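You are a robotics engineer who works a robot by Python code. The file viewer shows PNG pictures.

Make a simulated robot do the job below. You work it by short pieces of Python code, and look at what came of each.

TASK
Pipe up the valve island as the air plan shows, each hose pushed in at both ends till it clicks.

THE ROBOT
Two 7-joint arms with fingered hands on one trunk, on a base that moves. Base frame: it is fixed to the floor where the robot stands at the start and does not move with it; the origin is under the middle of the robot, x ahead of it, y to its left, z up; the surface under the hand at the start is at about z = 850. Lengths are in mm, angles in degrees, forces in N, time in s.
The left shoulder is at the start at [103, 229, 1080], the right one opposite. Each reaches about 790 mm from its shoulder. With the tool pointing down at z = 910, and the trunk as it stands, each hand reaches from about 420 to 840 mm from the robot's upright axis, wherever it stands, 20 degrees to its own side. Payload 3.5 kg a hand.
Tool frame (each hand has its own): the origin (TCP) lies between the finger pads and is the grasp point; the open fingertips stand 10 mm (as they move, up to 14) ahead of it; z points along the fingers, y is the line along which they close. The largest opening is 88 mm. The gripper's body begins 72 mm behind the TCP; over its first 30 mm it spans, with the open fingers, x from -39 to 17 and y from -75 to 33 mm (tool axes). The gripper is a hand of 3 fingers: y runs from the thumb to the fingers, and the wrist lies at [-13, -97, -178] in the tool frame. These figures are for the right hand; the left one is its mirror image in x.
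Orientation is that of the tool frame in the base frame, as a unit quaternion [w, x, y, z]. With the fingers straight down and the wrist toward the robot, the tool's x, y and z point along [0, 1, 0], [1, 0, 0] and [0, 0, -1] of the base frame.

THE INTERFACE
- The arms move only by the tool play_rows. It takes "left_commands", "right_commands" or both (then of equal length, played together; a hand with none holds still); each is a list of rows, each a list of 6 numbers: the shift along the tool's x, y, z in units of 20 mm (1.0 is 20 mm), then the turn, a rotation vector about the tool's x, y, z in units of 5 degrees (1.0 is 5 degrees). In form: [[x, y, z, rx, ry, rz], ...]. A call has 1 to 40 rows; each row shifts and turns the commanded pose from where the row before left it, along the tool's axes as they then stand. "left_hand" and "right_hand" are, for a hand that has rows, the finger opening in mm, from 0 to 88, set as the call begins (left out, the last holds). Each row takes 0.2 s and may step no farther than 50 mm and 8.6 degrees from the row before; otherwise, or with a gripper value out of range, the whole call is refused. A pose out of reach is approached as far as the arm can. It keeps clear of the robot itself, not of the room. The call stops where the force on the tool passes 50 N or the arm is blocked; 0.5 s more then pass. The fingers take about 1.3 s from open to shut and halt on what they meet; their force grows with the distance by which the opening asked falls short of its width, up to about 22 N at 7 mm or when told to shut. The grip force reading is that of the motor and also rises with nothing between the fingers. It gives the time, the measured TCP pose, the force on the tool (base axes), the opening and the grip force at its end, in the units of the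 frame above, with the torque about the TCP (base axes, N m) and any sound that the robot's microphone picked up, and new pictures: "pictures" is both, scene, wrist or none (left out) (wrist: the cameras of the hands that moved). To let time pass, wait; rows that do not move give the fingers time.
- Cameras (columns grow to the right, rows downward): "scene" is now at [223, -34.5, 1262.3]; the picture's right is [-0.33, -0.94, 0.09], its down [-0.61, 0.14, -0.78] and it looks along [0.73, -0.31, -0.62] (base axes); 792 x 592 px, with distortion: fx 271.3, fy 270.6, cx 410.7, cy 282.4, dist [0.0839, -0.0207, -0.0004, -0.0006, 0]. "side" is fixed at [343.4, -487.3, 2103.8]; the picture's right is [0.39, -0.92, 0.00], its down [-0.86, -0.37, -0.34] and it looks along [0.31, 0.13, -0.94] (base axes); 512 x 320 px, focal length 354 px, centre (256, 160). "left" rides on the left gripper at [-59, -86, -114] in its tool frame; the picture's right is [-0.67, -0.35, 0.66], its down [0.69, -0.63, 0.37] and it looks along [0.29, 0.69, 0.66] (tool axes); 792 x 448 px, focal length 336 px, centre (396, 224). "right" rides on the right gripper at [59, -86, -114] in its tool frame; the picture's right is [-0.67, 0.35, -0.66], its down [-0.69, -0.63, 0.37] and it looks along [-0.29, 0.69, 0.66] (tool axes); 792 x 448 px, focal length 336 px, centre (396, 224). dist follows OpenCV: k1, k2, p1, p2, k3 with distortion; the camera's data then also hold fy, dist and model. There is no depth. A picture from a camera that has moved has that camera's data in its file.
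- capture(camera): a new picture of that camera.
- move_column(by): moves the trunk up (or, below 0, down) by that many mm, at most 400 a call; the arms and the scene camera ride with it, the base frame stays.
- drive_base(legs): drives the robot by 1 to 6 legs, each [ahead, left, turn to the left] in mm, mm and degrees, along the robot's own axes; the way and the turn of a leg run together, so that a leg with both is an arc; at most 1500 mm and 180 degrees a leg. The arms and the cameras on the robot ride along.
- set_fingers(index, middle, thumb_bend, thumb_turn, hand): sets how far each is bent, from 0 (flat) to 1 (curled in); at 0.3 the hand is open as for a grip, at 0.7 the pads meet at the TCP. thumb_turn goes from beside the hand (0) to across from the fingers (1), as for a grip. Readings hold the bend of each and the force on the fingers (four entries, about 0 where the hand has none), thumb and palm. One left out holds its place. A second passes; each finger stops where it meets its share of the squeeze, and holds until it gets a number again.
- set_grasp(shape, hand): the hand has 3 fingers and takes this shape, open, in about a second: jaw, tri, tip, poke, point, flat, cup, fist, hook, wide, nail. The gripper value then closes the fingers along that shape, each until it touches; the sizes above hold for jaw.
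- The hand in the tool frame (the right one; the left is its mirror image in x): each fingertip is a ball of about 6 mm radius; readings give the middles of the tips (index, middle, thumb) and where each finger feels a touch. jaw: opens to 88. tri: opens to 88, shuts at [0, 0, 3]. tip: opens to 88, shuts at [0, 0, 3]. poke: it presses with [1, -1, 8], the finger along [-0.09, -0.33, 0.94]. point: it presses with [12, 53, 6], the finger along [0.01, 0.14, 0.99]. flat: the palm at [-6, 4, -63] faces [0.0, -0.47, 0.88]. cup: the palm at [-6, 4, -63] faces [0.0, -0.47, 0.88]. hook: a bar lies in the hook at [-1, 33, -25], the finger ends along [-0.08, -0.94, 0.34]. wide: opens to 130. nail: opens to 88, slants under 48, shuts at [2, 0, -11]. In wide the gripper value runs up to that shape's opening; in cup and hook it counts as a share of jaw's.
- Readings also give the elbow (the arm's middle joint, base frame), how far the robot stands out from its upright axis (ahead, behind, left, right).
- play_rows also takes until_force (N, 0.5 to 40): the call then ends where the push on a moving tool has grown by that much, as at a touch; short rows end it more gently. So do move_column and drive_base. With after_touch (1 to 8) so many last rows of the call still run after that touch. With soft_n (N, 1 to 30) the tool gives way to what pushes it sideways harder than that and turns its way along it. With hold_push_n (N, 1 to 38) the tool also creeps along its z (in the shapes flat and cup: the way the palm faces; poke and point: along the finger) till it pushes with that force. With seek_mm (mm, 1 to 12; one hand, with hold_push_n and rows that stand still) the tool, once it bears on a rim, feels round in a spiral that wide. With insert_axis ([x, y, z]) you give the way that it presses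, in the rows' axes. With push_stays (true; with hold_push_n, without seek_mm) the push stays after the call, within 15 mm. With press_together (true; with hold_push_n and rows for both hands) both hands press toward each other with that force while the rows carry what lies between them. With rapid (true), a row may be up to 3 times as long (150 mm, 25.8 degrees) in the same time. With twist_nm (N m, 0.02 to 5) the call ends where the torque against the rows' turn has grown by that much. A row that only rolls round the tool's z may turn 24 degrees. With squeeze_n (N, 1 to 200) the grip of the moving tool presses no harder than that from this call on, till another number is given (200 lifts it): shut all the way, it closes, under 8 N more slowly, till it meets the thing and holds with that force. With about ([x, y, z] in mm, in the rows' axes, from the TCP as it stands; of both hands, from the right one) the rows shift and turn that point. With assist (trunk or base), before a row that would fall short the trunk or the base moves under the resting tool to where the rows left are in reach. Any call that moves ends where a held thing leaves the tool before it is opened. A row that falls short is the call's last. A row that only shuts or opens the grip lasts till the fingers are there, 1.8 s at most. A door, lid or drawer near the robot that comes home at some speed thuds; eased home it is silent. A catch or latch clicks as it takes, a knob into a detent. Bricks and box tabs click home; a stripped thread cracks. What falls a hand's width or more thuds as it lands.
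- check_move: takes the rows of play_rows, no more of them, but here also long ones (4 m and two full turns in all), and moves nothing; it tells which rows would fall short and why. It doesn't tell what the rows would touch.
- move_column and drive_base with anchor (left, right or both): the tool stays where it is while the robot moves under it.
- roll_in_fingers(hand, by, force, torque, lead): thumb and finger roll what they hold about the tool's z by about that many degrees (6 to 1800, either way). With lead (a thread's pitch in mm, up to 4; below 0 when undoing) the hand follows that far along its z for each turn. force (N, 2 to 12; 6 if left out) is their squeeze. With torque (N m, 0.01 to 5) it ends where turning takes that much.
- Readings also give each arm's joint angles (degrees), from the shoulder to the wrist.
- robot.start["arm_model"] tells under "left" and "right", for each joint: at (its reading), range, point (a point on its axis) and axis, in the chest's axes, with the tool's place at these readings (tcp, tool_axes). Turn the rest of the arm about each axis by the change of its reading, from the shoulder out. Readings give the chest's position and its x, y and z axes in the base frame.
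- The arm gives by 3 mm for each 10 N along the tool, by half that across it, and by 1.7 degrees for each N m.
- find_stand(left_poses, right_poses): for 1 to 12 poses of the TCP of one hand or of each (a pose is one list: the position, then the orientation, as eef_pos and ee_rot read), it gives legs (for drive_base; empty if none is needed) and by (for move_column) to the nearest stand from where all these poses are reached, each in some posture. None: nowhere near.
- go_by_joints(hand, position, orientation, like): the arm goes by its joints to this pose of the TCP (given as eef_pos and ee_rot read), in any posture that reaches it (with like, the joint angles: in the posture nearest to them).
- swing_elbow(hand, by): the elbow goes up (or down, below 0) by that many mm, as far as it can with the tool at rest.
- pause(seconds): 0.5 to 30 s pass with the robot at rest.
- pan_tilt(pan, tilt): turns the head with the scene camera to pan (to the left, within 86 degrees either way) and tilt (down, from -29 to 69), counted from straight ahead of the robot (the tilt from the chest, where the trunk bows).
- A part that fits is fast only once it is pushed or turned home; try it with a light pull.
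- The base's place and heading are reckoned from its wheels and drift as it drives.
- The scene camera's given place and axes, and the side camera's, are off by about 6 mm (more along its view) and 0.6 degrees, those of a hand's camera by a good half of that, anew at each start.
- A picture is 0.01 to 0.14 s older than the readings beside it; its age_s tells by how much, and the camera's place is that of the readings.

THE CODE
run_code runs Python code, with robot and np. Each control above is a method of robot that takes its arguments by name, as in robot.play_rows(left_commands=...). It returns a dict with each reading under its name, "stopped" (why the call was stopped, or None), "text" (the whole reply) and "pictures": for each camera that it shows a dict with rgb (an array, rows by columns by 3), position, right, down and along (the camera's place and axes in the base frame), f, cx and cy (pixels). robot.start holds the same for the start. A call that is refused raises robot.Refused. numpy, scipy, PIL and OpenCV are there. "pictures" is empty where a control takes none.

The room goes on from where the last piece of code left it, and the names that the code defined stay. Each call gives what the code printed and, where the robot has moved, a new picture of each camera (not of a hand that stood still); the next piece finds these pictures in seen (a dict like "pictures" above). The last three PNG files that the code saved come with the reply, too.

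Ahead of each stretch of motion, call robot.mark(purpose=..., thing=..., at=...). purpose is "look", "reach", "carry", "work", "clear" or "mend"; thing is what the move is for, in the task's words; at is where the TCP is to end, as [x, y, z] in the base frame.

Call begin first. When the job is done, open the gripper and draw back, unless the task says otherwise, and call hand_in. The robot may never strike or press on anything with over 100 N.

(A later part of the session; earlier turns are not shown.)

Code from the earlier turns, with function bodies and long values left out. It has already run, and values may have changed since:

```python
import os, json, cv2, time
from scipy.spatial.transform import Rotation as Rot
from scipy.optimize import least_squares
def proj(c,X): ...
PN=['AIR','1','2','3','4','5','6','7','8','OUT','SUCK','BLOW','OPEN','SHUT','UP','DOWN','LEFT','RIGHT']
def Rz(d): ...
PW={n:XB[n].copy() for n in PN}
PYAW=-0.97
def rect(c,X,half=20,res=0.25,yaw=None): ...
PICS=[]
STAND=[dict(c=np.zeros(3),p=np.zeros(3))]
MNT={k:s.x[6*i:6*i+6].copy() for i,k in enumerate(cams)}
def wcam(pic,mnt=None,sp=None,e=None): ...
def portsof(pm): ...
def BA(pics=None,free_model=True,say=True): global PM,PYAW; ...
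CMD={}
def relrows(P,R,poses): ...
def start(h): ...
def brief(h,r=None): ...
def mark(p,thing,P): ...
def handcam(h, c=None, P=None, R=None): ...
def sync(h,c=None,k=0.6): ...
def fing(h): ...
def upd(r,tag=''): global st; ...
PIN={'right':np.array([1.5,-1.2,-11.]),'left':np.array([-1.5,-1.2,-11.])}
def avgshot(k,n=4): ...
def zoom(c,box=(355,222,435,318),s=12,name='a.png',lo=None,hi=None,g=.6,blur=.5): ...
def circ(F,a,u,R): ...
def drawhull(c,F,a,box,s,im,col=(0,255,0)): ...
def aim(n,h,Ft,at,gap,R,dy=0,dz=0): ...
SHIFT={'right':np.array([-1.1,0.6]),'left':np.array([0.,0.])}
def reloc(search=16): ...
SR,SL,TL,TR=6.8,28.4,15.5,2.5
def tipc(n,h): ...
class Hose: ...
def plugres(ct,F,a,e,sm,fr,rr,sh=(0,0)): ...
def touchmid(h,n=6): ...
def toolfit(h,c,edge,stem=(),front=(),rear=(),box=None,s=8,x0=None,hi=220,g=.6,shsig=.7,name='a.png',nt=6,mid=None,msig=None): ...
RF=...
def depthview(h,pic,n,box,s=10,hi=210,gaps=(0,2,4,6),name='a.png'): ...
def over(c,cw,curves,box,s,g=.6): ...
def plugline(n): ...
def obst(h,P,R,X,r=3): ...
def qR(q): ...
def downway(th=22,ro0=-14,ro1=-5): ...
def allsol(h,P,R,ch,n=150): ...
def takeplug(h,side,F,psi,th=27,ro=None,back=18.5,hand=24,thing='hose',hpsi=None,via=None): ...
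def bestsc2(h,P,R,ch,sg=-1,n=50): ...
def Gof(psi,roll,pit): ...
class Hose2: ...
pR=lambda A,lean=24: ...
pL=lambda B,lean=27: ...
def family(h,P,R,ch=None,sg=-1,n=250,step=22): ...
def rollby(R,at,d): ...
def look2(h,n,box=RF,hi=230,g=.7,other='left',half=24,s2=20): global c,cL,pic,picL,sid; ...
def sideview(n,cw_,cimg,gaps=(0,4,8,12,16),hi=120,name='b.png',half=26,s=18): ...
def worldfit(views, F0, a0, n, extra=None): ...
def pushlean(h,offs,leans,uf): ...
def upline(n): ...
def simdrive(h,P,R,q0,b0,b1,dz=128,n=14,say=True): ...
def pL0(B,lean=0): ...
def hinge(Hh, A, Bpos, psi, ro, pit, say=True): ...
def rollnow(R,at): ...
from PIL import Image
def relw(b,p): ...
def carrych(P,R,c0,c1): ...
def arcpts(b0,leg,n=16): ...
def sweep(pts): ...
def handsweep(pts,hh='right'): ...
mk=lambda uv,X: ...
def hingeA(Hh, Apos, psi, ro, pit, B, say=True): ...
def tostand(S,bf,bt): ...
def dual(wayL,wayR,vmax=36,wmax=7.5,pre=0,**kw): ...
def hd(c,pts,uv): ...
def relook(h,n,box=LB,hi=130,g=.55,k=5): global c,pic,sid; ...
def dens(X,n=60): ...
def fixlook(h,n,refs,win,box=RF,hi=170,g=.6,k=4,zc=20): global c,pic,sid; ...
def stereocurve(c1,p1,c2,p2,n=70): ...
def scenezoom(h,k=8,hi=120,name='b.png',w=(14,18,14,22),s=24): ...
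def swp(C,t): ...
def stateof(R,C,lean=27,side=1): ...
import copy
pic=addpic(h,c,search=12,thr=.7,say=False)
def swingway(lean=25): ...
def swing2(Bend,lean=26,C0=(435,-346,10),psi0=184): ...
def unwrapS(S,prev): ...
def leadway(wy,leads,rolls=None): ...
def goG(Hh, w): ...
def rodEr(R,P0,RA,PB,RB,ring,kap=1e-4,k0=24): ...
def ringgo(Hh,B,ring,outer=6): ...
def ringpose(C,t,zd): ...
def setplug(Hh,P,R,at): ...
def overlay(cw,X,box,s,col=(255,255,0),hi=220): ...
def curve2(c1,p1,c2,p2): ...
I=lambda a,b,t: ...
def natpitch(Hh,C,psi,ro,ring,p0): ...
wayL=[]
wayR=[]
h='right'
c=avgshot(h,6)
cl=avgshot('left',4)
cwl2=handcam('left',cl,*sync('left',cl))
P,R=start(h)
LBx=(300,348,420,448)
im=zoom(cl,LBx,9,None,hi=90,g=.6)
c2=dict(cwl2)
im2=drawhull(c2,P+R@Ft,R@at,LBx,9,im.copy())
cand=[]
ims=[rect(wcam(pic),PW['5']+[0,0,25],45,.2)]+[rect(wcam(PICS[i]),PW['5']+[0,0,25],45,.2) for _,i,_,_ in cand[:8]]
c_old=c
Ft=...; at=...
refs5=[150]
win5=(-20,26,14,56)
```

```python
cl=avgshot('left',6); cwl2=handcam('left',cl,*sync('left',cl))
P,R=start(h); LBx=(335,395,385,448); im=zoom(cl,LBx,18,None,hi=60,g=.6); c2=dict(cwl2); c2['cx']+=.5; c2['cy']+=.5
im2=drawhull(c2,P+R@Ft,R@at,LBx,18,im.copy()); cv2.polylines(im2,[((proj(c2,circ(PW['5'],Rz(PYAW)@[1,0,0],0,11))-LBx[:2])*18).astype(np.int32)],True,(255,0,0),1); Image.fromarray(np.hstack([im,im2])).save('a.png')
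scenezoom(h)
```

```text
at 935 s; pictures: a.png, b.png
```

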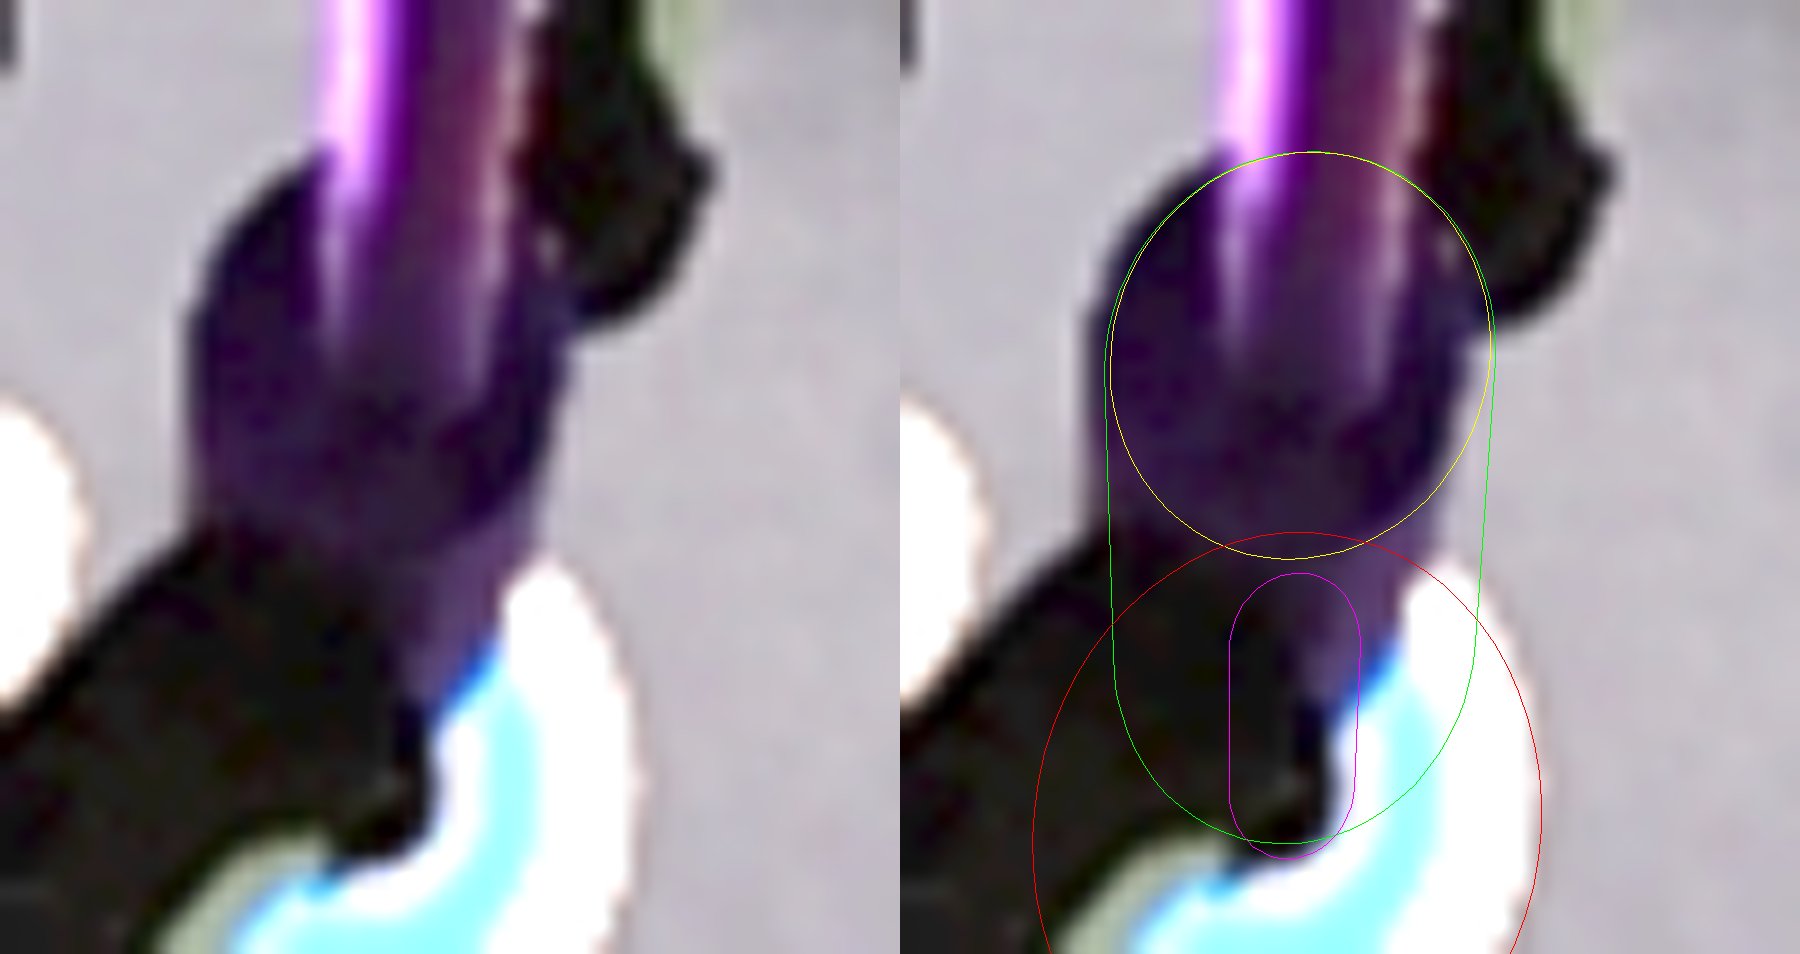

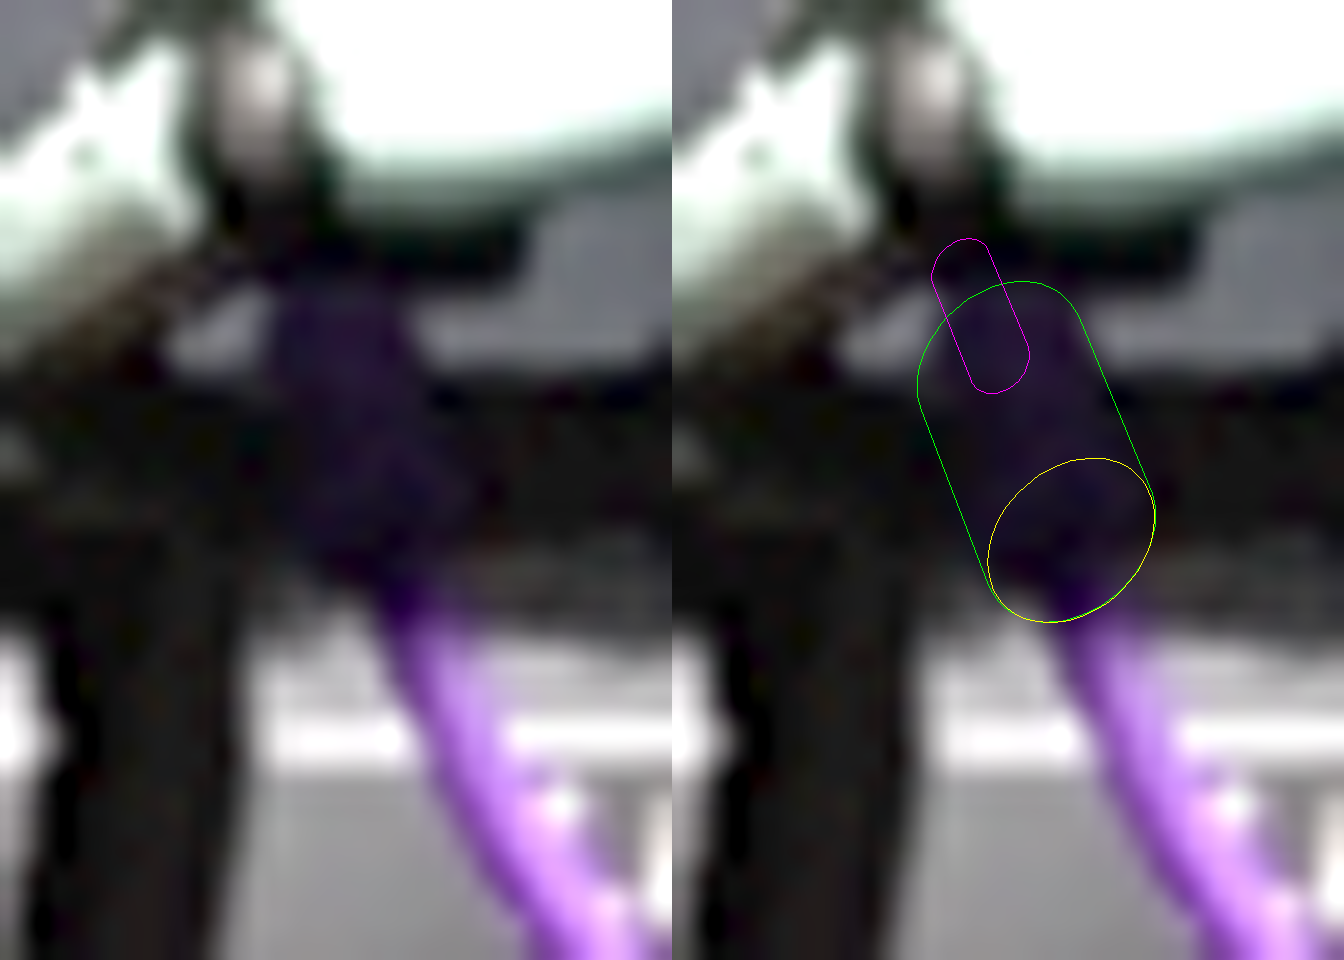

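```python
def jointfit(h,views,x0,nt=1,name='a.png'):
    # views: list of (cam in tool frame or world, is_world, box, s, edge, front, rear, shift0, shift sigma, hi)
    m,k=touchmid(h,nt); sg=np.hypot([.35,.35,.6],.45/np.sqrt(max(k,1))); Ph,Rh=start(h); F0,a0=x0; a0=a0/np.linalg.norm(a0); u=np.cross(a0,[0,1,0.]); u/=np.linalg.norm(u); v=np.cross(a0,u)
    def ax(x): a=a0+np.radians(x[3])*u+np.radians(x[4])*v; return a/np.linalg.norm(a)
    def f(x):
        a=ax(x); d=m-x[:3]; d=d-(d@a)*a; r=[d/sg,x[3:5]/30]
        for i,(cm,wd,box,s,e,fr,rr,s0,ss,hi) in enumerate(views):
            cv=lambda p: (np.array(p,float).reshape(-1,2)+(.5 if wd else 0))/s-(.5 if wd else 0)+box[:2]; sh=x[5+2*i:7+2*i]; F_,a_=(Ph+Rh@x[:3],Rh@a) if wd else (x[:3],a)
            r+=[plugres(cm,F_,a_,cv(e),cv([]),cv(fr),cv(rr),sh)*(1.3 if wd else 1),(sh-s0)/ss]
        return np.concatenate(r)
    o=least_squares(f,np.r_[F0,0,0,np.concatenate([vw[7] for vw in views])]); x=o.x; a=ax(x); C=np.linalg.inv(o.jac.T@o.jac); sd_=np.sqrt(np.diag(C))
    J=np.c_[np.eye(3),TL*np.radians(1)*u,TL*np.radians(1)*v,np.zeros((3,len(x)-5))]
    print('front',x[:3].round(1),'+-',sd_[3:5].round(1),'lean %.1f yaw %.1f'%(np.degrees(np.arcsin(a[2])),np.degrees(np.arctan2(a[1],abs(a[0])))),'shifts',x[5:].round(1),'tip',(x[:3]+TL*a).round(1),'+-',np.sqrt(np.diag(J@C@J.T)).round(1)); print('  res',o.fun.round(1),'pinch behind front %.1f'%((x[:3]-m)@a))
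    ims=[]
    for i,(cm,wd,box,s,e,fr,rr,s0,ss,hi) in enumerate(views):
        c2=dict(cm); c2['cx']+=(.5 if wd else 0)-x[5+2*i]; c2['cy']+=(.5 if wd else 0)-x[6+2*i]; F_,a_=(Ph+Rh@x[:3],Rh@a) if wd else (x[:3],a)
        im=drawhull(c2,F_,a_,box,s,zoom(cm,box,s,None,hi=hi,g=.6)); ims.append(cv2.resize(im,(int(im.shape[1]*900/im.shape[0]),900),interpolation=cv2.INTER_AREA))
    Image.fromarray(np.hstack(ims)).save(name); return x[:3],a
ctR=handcam(h,c,np.zeros(3),np.eye(3))
vR=(ctR,False,RF,10,[(668,405),(722,568),(778,720),(335,485),(358,530)],[],[(326,410),(338,362),(520,250),(565,246),(615,280)],np.array(SHIFT[h],float),.7,55)
vL=(cwl2,True,LBx,18,[(562,380),(545,470),(525,555),(188,400),(190,500)],[(502,635),(470,685),(435,715)],[(203,272),(260,190),(188,340)],np.zeros(2),2.,60)
Ft,at=jointfit(h,[vR,vL],(Ft,at)); tipc('5',h)
```

```text
front [-15.8  -2.8  -1.6] +- [0.4 0.8] lean 28.3 yaw -1.6 shifts [-0.8  0.7  1.5  1.6] tip [-29.4  -3.2   5.8] +- [0.4 0.7 0.6]
  res [ 0.3  0.2  0.5  0.2  0.2 -0.3 -0.9 -0.2  1.5  0.6 -1.6 -1.9  0.4  2.   0.4  0.   0.3 -1.  -1.2 -2.1 -1.6 -1.8 -0.4  0.3  0.6 -0.1 -0.3 -0.3  0.7  0.8] pinch behind front 20.3
  tip (est) rel port [-24.5  -0.5   2. ] heading -1.2 pitch -1.3
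at 935 s; pictures: a.png
```

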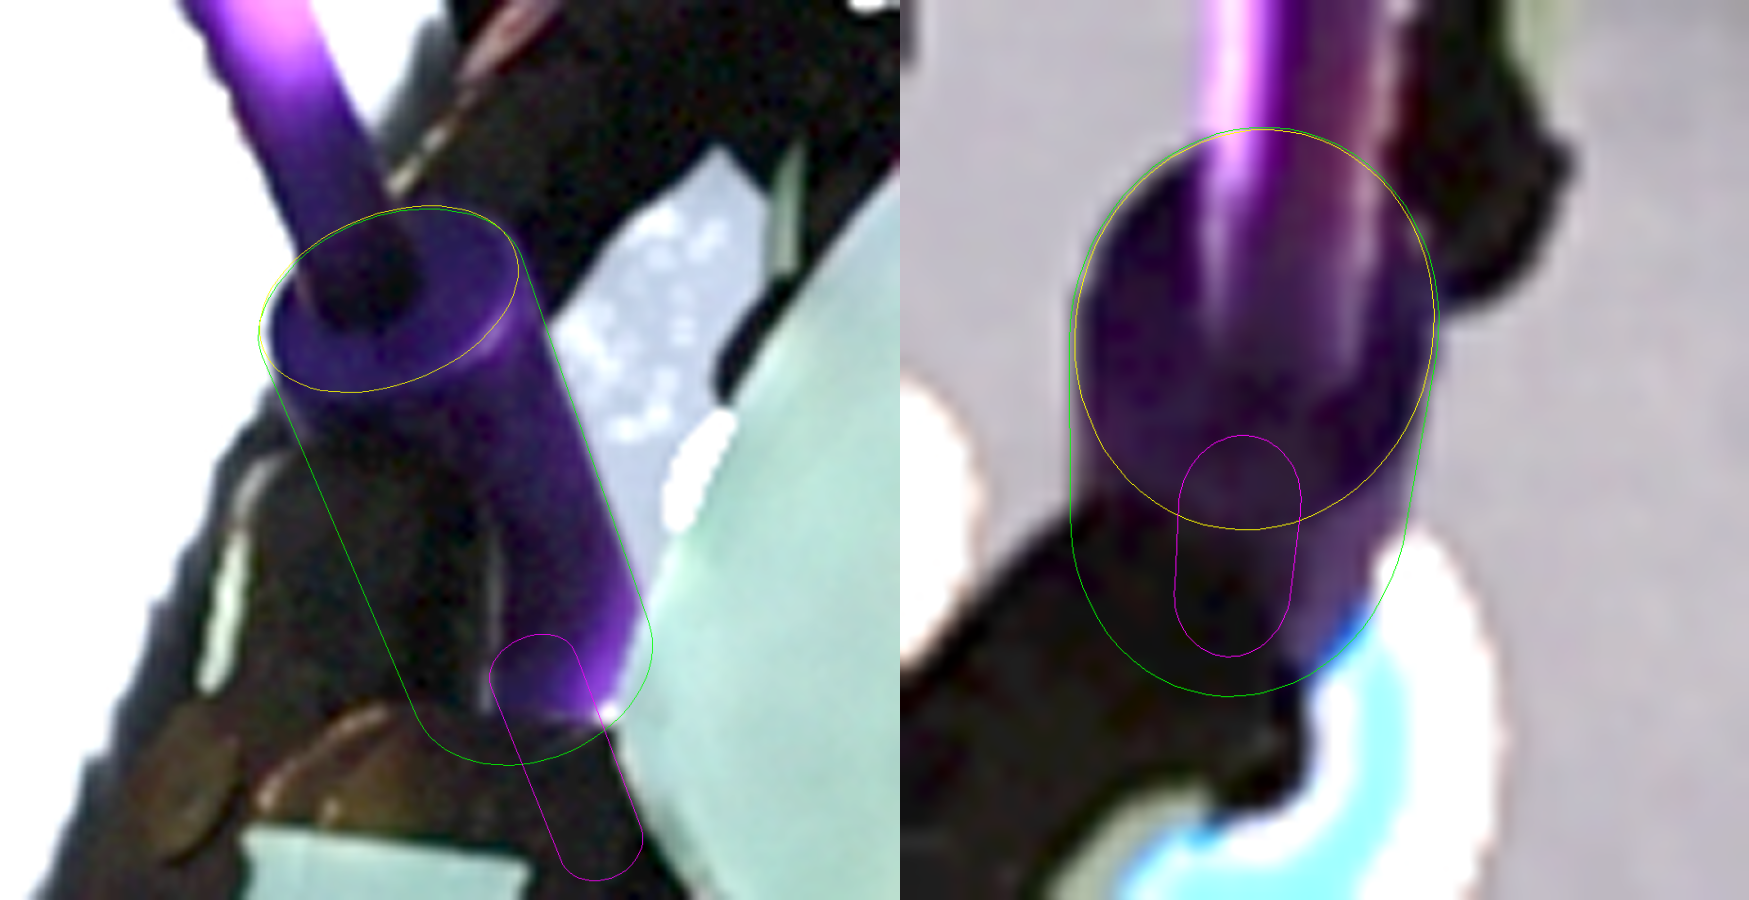

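```python
P,R=start(h); w=aim('5',h,Ft,at,7,R,dy=-.5,dz=0); d=w[0]-P; PL,RL=start('left')
mark('work','purple hose into port 5',aim('5',h,Ft,at,-15.5,R)[0])
r=dual([(PL+d+[3,0,-5],RL)],[w],vmax=9)
def look2(n,refs,win,hiR=60,hiL=70,zc=25):
    global cl,cwl2,LBx
    cl=avgshot('left',3); cwl2=handcam('left',cl,*sync('left',cl))
    fixlook(h,n,refs,win,RF,hi=hiR,zc=zc,k=3)
    P,R=start(h); u=proj(cwl2,P+R@(Ft-12*at))[0]; LBx=(int(u[0]-25),int(min(u[1]-24,395)),int(u[0]+25),int(min(u[1]-24,395))+53); im=zoom(cl,LBx,18,None,hi=hiL,g=.6); c2=dict(cwl2); c2['cx']+=.5; c2['cy']+=.5
    im2=drawhull(c2,P+R@Ft,R@at,LBx,18,im.copy()); cv2.polylines(im2,[((proj(c2,circ(PW[n],Rz(PYAW)@[1,0,0],0,11))-LBx[:2])*18).astype(np.int32)],True,(255,0,0),1); Image.fromarray(np.hstack([im,im2])).save('b.png'); print(LBx)
look2('5',refs5,win5)
```

```text
rows 3
left t=936.6 P=[ 666.3 -302.2 1019.5] F=[ 0.3 -0.8 -0.2] M=[-0.01  0.01  0.03] w=0.0 g=21.7 q=[ 62  19 -55  91  20 -27  25] el=[ 437.  122. 1027.] err=[0.5 0.3 0.2] 0.2deg
  tips [[-3.6, 0.6, -10.4], [7.4, -1.8, -49.8], [-1.2, -4.2, -10.7]] ff [0.0, 0.1, 0.0, 0.0, 0.1, 0.1] touch None
right t=936.6 P=[ 789.7 -268.9 1019.2] F=[ 0.3 -0.4 -0.6] M=[-0.01  0.01 -0.01] w=8.1 g=9.7 q=[ 106   48 -115   63  -19   40   66] el=[ 462. -477. 1267.] err=[-0.7  2.5 -0.6] 0.1deg
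  tips [[3.2, 8.0, -10.1], [-7.7, -1.2, -48.6], [1.7, -13.1, -11.9]] ff [8.5, 0.0, 0.0, 0.0, 8.6, 0.1] touch [[2.4, 4.4, -9.5], None, [1.7, -8.6, -10.8]]
[[-1.8, -0.2, 0.67]]
numpy/_core/fromnumeric.py:3860: RuntimeWarning: Mean of empty slice.
  return _methods._mean(a, axis=axis, dtype=dtype,
numpy/_core/_methods.py:136: RuntimeWarning: invalid value encountered in divide
  ret = um.true_divide(
{'SUCK': [nan, nan], '5': [nan, nan]}
numpy/linalg/_linalg.py:2431: RuntimeWarning: invalid value encountered in det
  r = _umath_linalg.det(a, signature=signature)
Traceback (most recent call last):
  File "code643", line 10, in <module>
    look2('5',refs5,win5)
    ~~~~~^^^^^^^^^^^^^^^^
  File "code643", line 7, in look2
    fixlook(h,n,refs,win,RF,hi=hiR,zc=zc,k=3)
    ~~~~~~~^^^^^^^^^^^^^^^^^^^^^^^^^^^^^^^^^^
  File "code556", line 11, in fixlook
    if len(pic['obs']): resync(h,pic); print('cam',tcp_from_cam(pic)[0].round(1),'read',tcpW(h)[0].round(1),'used',start(h)[0].round(1))
                        ~~~~~~^^^^^^^
  File "code49", line 4, in resync
    if h in CMD: CMD[h]=(0.55*Pc+0.2*Pr+0.25*CMD[h][0],Rot.from_matrix([Rc,Rr,CMD[h][1]]).mean().as_matrix())
                                                       ~~~~~~~~~~~~~~~^^^^^^^^^^^^^^^^^^^
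numpy.linalg.LinAlgError: SVD did not converge
at 937 s; pictures: scene, right, left, side
```

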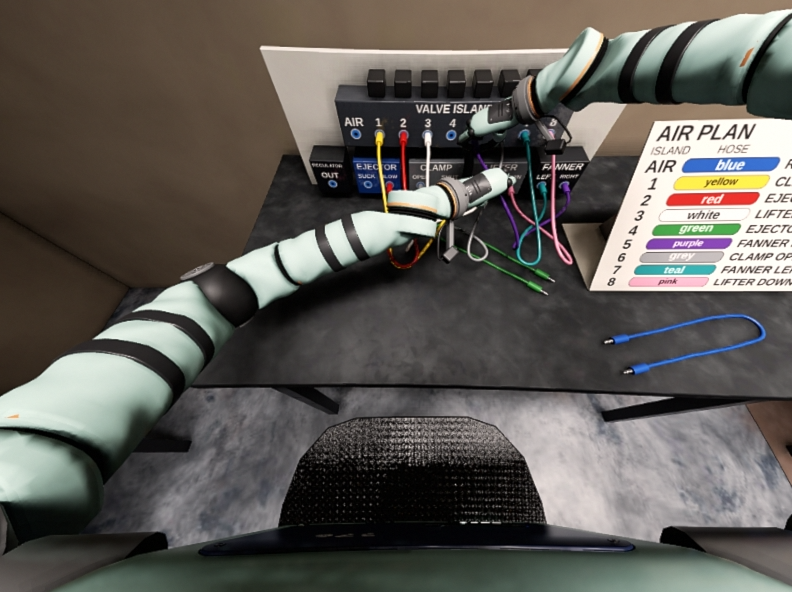

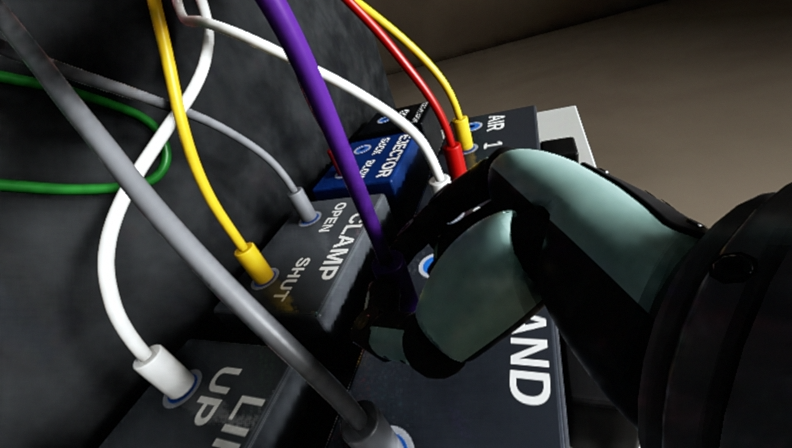

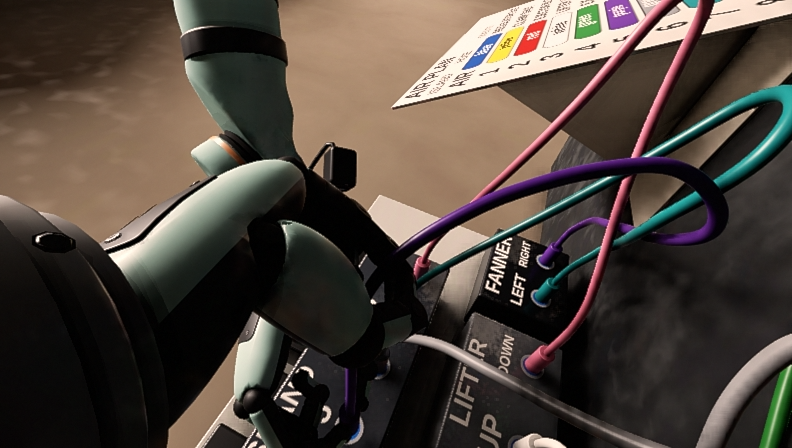

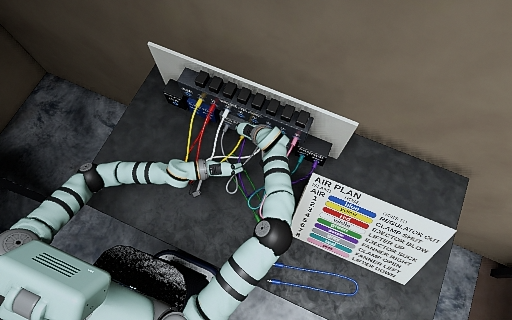

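```python
ys=[-25.5,-75.5,-125.5,-175.4,-225.4,-275.4,-325.4,-375.3,-425.3,54.2,-33.7,-87.6,-165.5,-235.4,-315.3,-385.3,-463.1,-517.1]
PM=np.r_[827.05,-1.04,1027.82,902.8,ys]; PYAW=PM[1]
for n_,Xn in zip(PN,portsof(PM)): PW[n_]=Xn
STAND[-1]['p']=np.array([13.28,3.07,-1.68]); PICS.pop()
for p in PICS:
    if np.isnan(p['e']).any(): p['e']=np.zeros(6)
print(MNT.keys())
for k in ('scene','left','right'):
    ps_=[p for p in PICS if p['k']==k and p['obs'] and p['s']<len(STAND)-1]
    def f(m): return np.concatenate([(proj(wcam(p,m),np.array([PW[n_] for n_ in p['obs']]))-np.array(list(p['obs'].values()))).ravel() for p in ps_])
    o=least_squares(f,np.zeros(6),loss='soft_l1',f_scale=.3); MNT[k]=o.x.copy(); print(k,len(ps_),o.x.round(2),'rms',np.sqrt(np.mean(o.fun**2)).round(2),np.median(np.abs(o.fun)).round(3))
# cross-check with a camera object made before the mishap
ref=handcam('right',c_old,np.zeros(3),np.eye(3)); print('right cam diff',(ref['position']-ctR['position']).round(2),(ref['along']-ctR['along']).round(4),(ref['right']-ctR['right']).round(4))
import pickle
CAL=copy.deepcopy((PM,MNT)); pickle.dump(CAL,open('cal.pkl','wb'))
_BA0=BA
def BA(pics=None,free_model=True,say=True):
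    for p in (pics or PICS):
        for n_ in [n_ for n_,v in p['obs'].items() if np.isnan(v).any()]: p['obs'].pop(n_)
    return _BA0(pics,free_model,say)
cwS=reloc(12)
```

```text
dict_keys(['scene', 'right', 'left', 'side'])
scene 112 [-3.78 -7.64  9.76  0.03 -0.39 -0.3 ] rms 0.15 0.066
left 68 [-0.38 -0.15 -1.37  0.04  0.16  0.05] rms 0.13 0.043
right 55 [ 1.6   2.35  1.15 -0.09  0.04  0.07] rms 0.2 0.069
right cam diff [ 0.04 -0.    0.01] [-0. -0. -0.] [ 0. -0. -0.]
scene 4 ports; offset [0.  0.2 0. ] spread [0.  0.2 0.1] ncc 0.94 {'AIR': ([0.2, 0.0], 0.96, 1.0), '4': ([0.3, -0.0], 0.96, 1.0), 'OUT': ([0.1, -0.1], 0.95, 1.0), 'SUCK': ([0.4, 0.0], 0.94, 1.0)}
rms 0.19 panel [ 827.05   -1.04 1027.82  902.8 ] +- [0. 0. 0. 0.] pitch -49.97 stand [12.55  4.16 -1.74] +- [0.62 1.33 0.11]
base [ 120.4 -138.4    0.1]
at 937 s; pictures: none, as the robot has not moved
```

```python
print([(i,p['k'],list(p['obs'])) for i,p in enumerate(PICS) if i>250])
refs5=[150,255]; win5=(-8,28,38,57)
look2('5',refs5,win5,zc=30)
Image.fromarray(np.hstack([rect(wcam(pic),PW['5']+[0,0,25],45,.2),rect(wcam(PICS[150]),PW['5']+[0,0,25],45,.2),rect(wcam(PICS[255]),PW['5']+[0,0,25],45,.2)])).save('c.png')
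```

```text
[(251, 'scene', ['4', '5', 'OUT', 'SUCK']), (252, 'scene', ['AIR', '4', '5', 'OUT', 'SUCK']), (253, 'scene', ['AIR', '4', '5', 'OUT', 'SUCK']), (254, 'right', ['SUCK']), (255, 'right', ['SUCK', '5']), (256, 'scene', ['AIR', '4', 'OUT', 'SUCK']), (257, 'scene', ['AIR', '4', 'OUT', 'SUCK'])]
[[-1.6, -0.4, 0.6], [-1.8, -0.6, 0.99]]
{'SUCK': [-0.1, 0.0], '5': [0.1, -0.0]}
cam [ 790.8 -270.1 1018.1] read [ 789.9 -269.4 1019.2] used [ 790.5 -270.3 1018.8]
  tip (est) rel port [-6.9  0.7 -1. ] heading -1.2 pitch -1.2
(325, 395, 375, 448)
at 937 s; pictures: a.png, b.png, c.png
```

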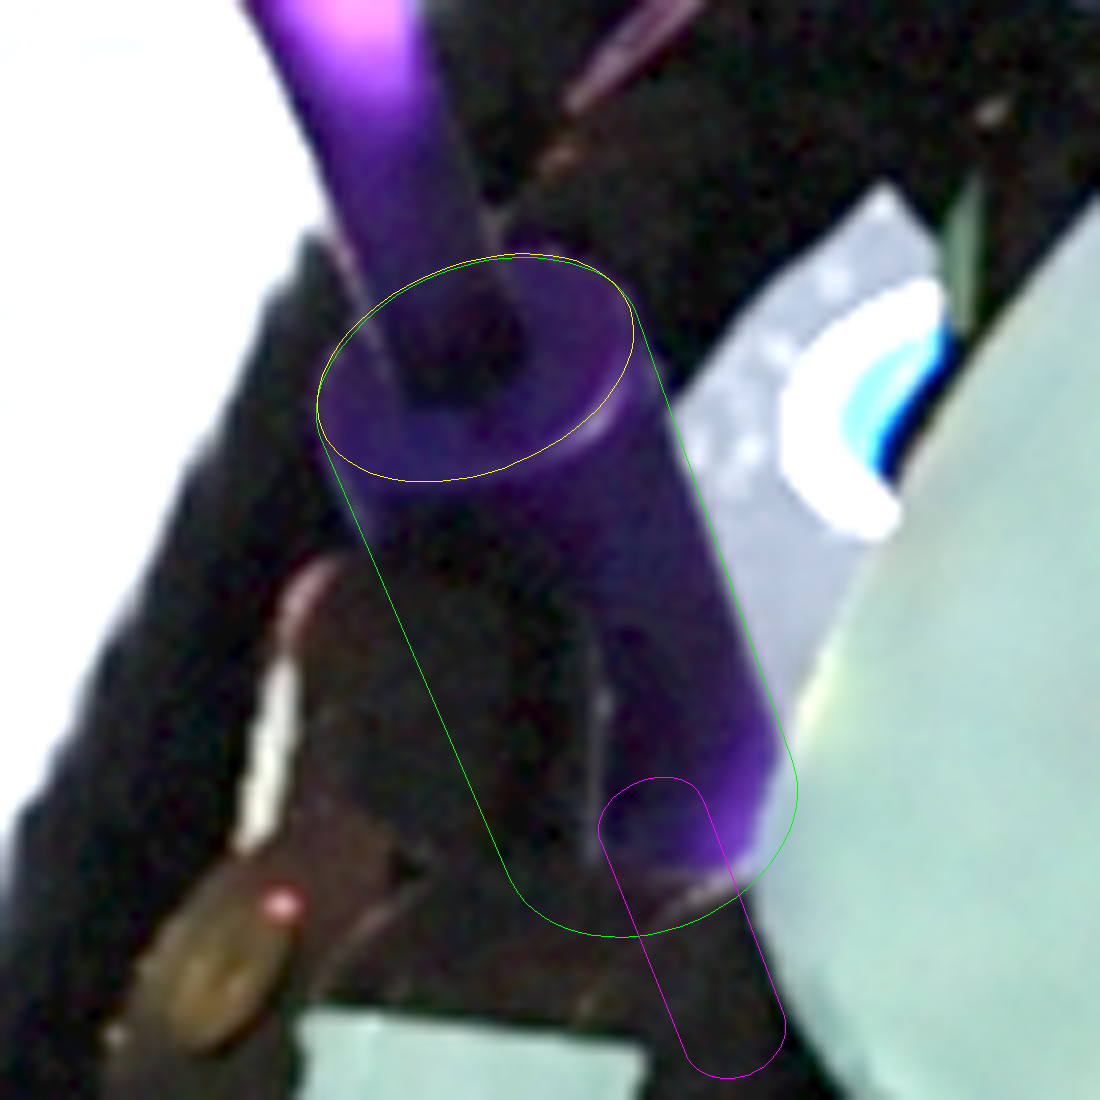

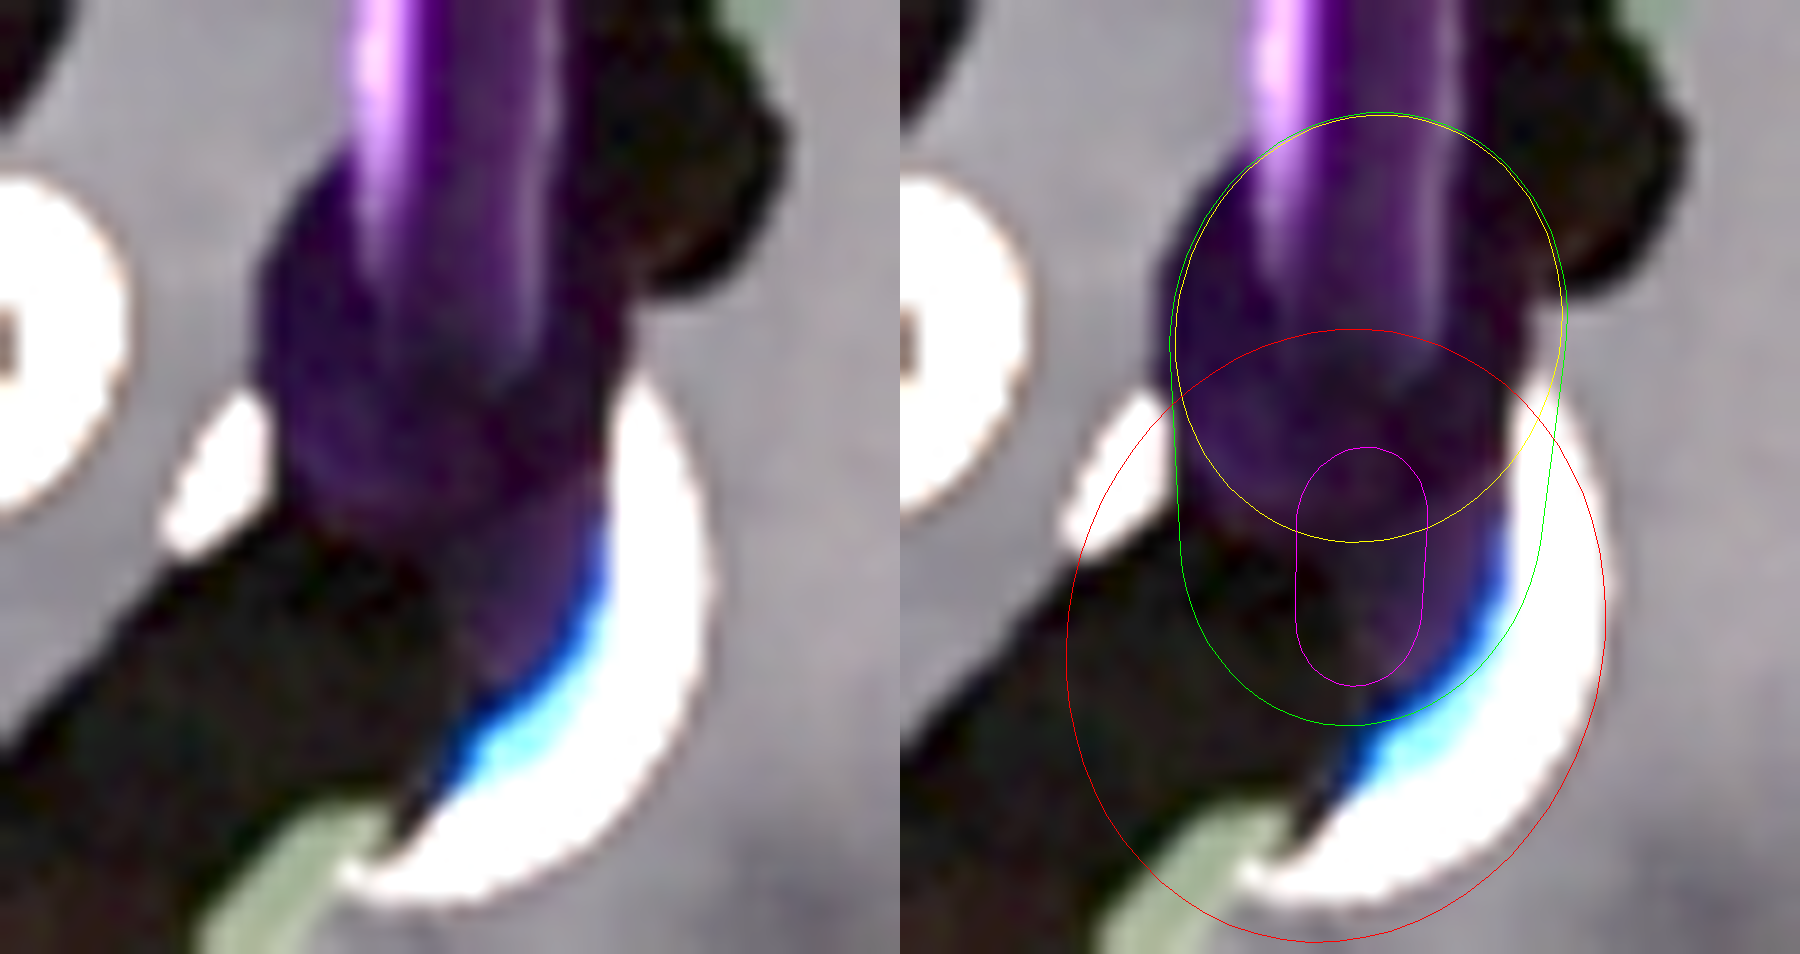

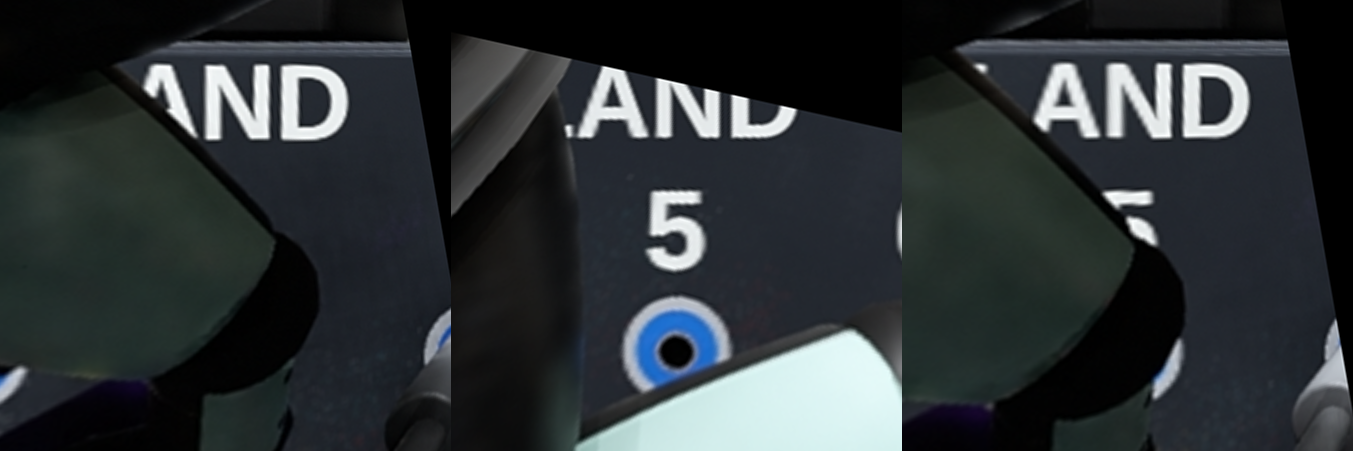

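```python
def steps2(offs,uf,leans=None,lk=1.,ldz=0):
    P,R=start('right'); PL,RL=start('left'); Rp=Rz(PYAW); C=P+R@PIN['right']; pr=[]; pl=[]
    for i,o in enumerate(offs):
        Rn=R@Rot.from_euler('y',-(leans[i] if leans else 0),degrees=True).as_matrix(); pr.append((C+Rp@np.array(o,float)-Rn@PIN['right'],Rn)); pl.append((PL+Rp@np.array([o[0]*lk,0,ldz*(i+1)/len(offs)]),RL))
    r=upd(robot.play_rows(right_commands=relrows(P,R,pr),left_commands=relrows(PL,RL,pl),until_force=uf)); CMD['right']=pr[-1]; CMD['left']=pl[-1]
    brief('right',r); fing('right'); brief('left')
    if r['stopped']: CMD.clear()
    return r
r=steps2([(2.5,-1.3,.4),(5,-1.4,.4),(7.5,-1.4,.4),(10,-1.4,.4),(12.5,-1.4,.4),(12.5,-1.4,.4)],4,ldz=-2)
look2('5',refs5,(-2,28,38,57),zc=30)
```

```text
right t=938.2 P=[ 797.7 -271.2 1018.7] F=[-1.1 -0.3  0.1] M=[-0.04 -0.01  0.  ] w=8.7 g=17.0 q=[ 105   46 -115   60  -19   42   65] el=[ 459. -473. 1264.] err=[-5.3  0.7 -0.5] 0.0deg
  STOPPED: stopped in row 5 (right hand): the force on the tool changed by as much as was asked; the commanded pose now lies on the row's line, as far along as the tool got
   right_touch : [[2.0, 4.8, -10.1], None, [2.5, -9.7, -10.4]]
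   left joints allow a turn about the tool's z of : [100.0, -40.0]
   right joints allow a turn about the tool's z of : [80.0, -30.0]
   stopped in row 5 (right hand) : the force on the tool changed by as much as was asked; the commanded pose now lies on the row's line, as far along as the tool got
  tips [[2.6, 8.4, -11.2], [-7.7, -1.2, -48.6], [2.9, -12.2, -11.5]] ff [13.9, 0.1, 0.0, 0.1, 14.4, 0.1] touch [[2.0, 4.8, -10.1], None, [2.5, -9.7, -10.4]]
left t=938.2 P=[ 674.7 -302.1 1018.3] F=[ 0.3  0.6 -0.9] M=[ 0.   -0.04 -0.01] w=0.0 g=22.0 q=[ 63  18 -55  88  20 -25  25] el=[ 439.  120. 1031.] err=[-4.2  0.5  1.1] 0.2deg
[[0.0, 0.8, 0.59], [-0.2, 0.4, 0.99]]
{'OUT': [-0.0, -0.0], 'SUCK': [-0.0, 0.0], '5': [0.0, -0.0]}
cam [ 798.9 -270.9 1018.6] read [ 797.6 -271.3 1018.7] used [ 798.5 -271.  1018.6]
  tip (est) rel port [ 1.1  0.1 -1.2] heading -1.1 pitch -1.2
(323, 393, 373, 446)
at 938 s; pictures: scene, right, left, side, a.png, b.png
```

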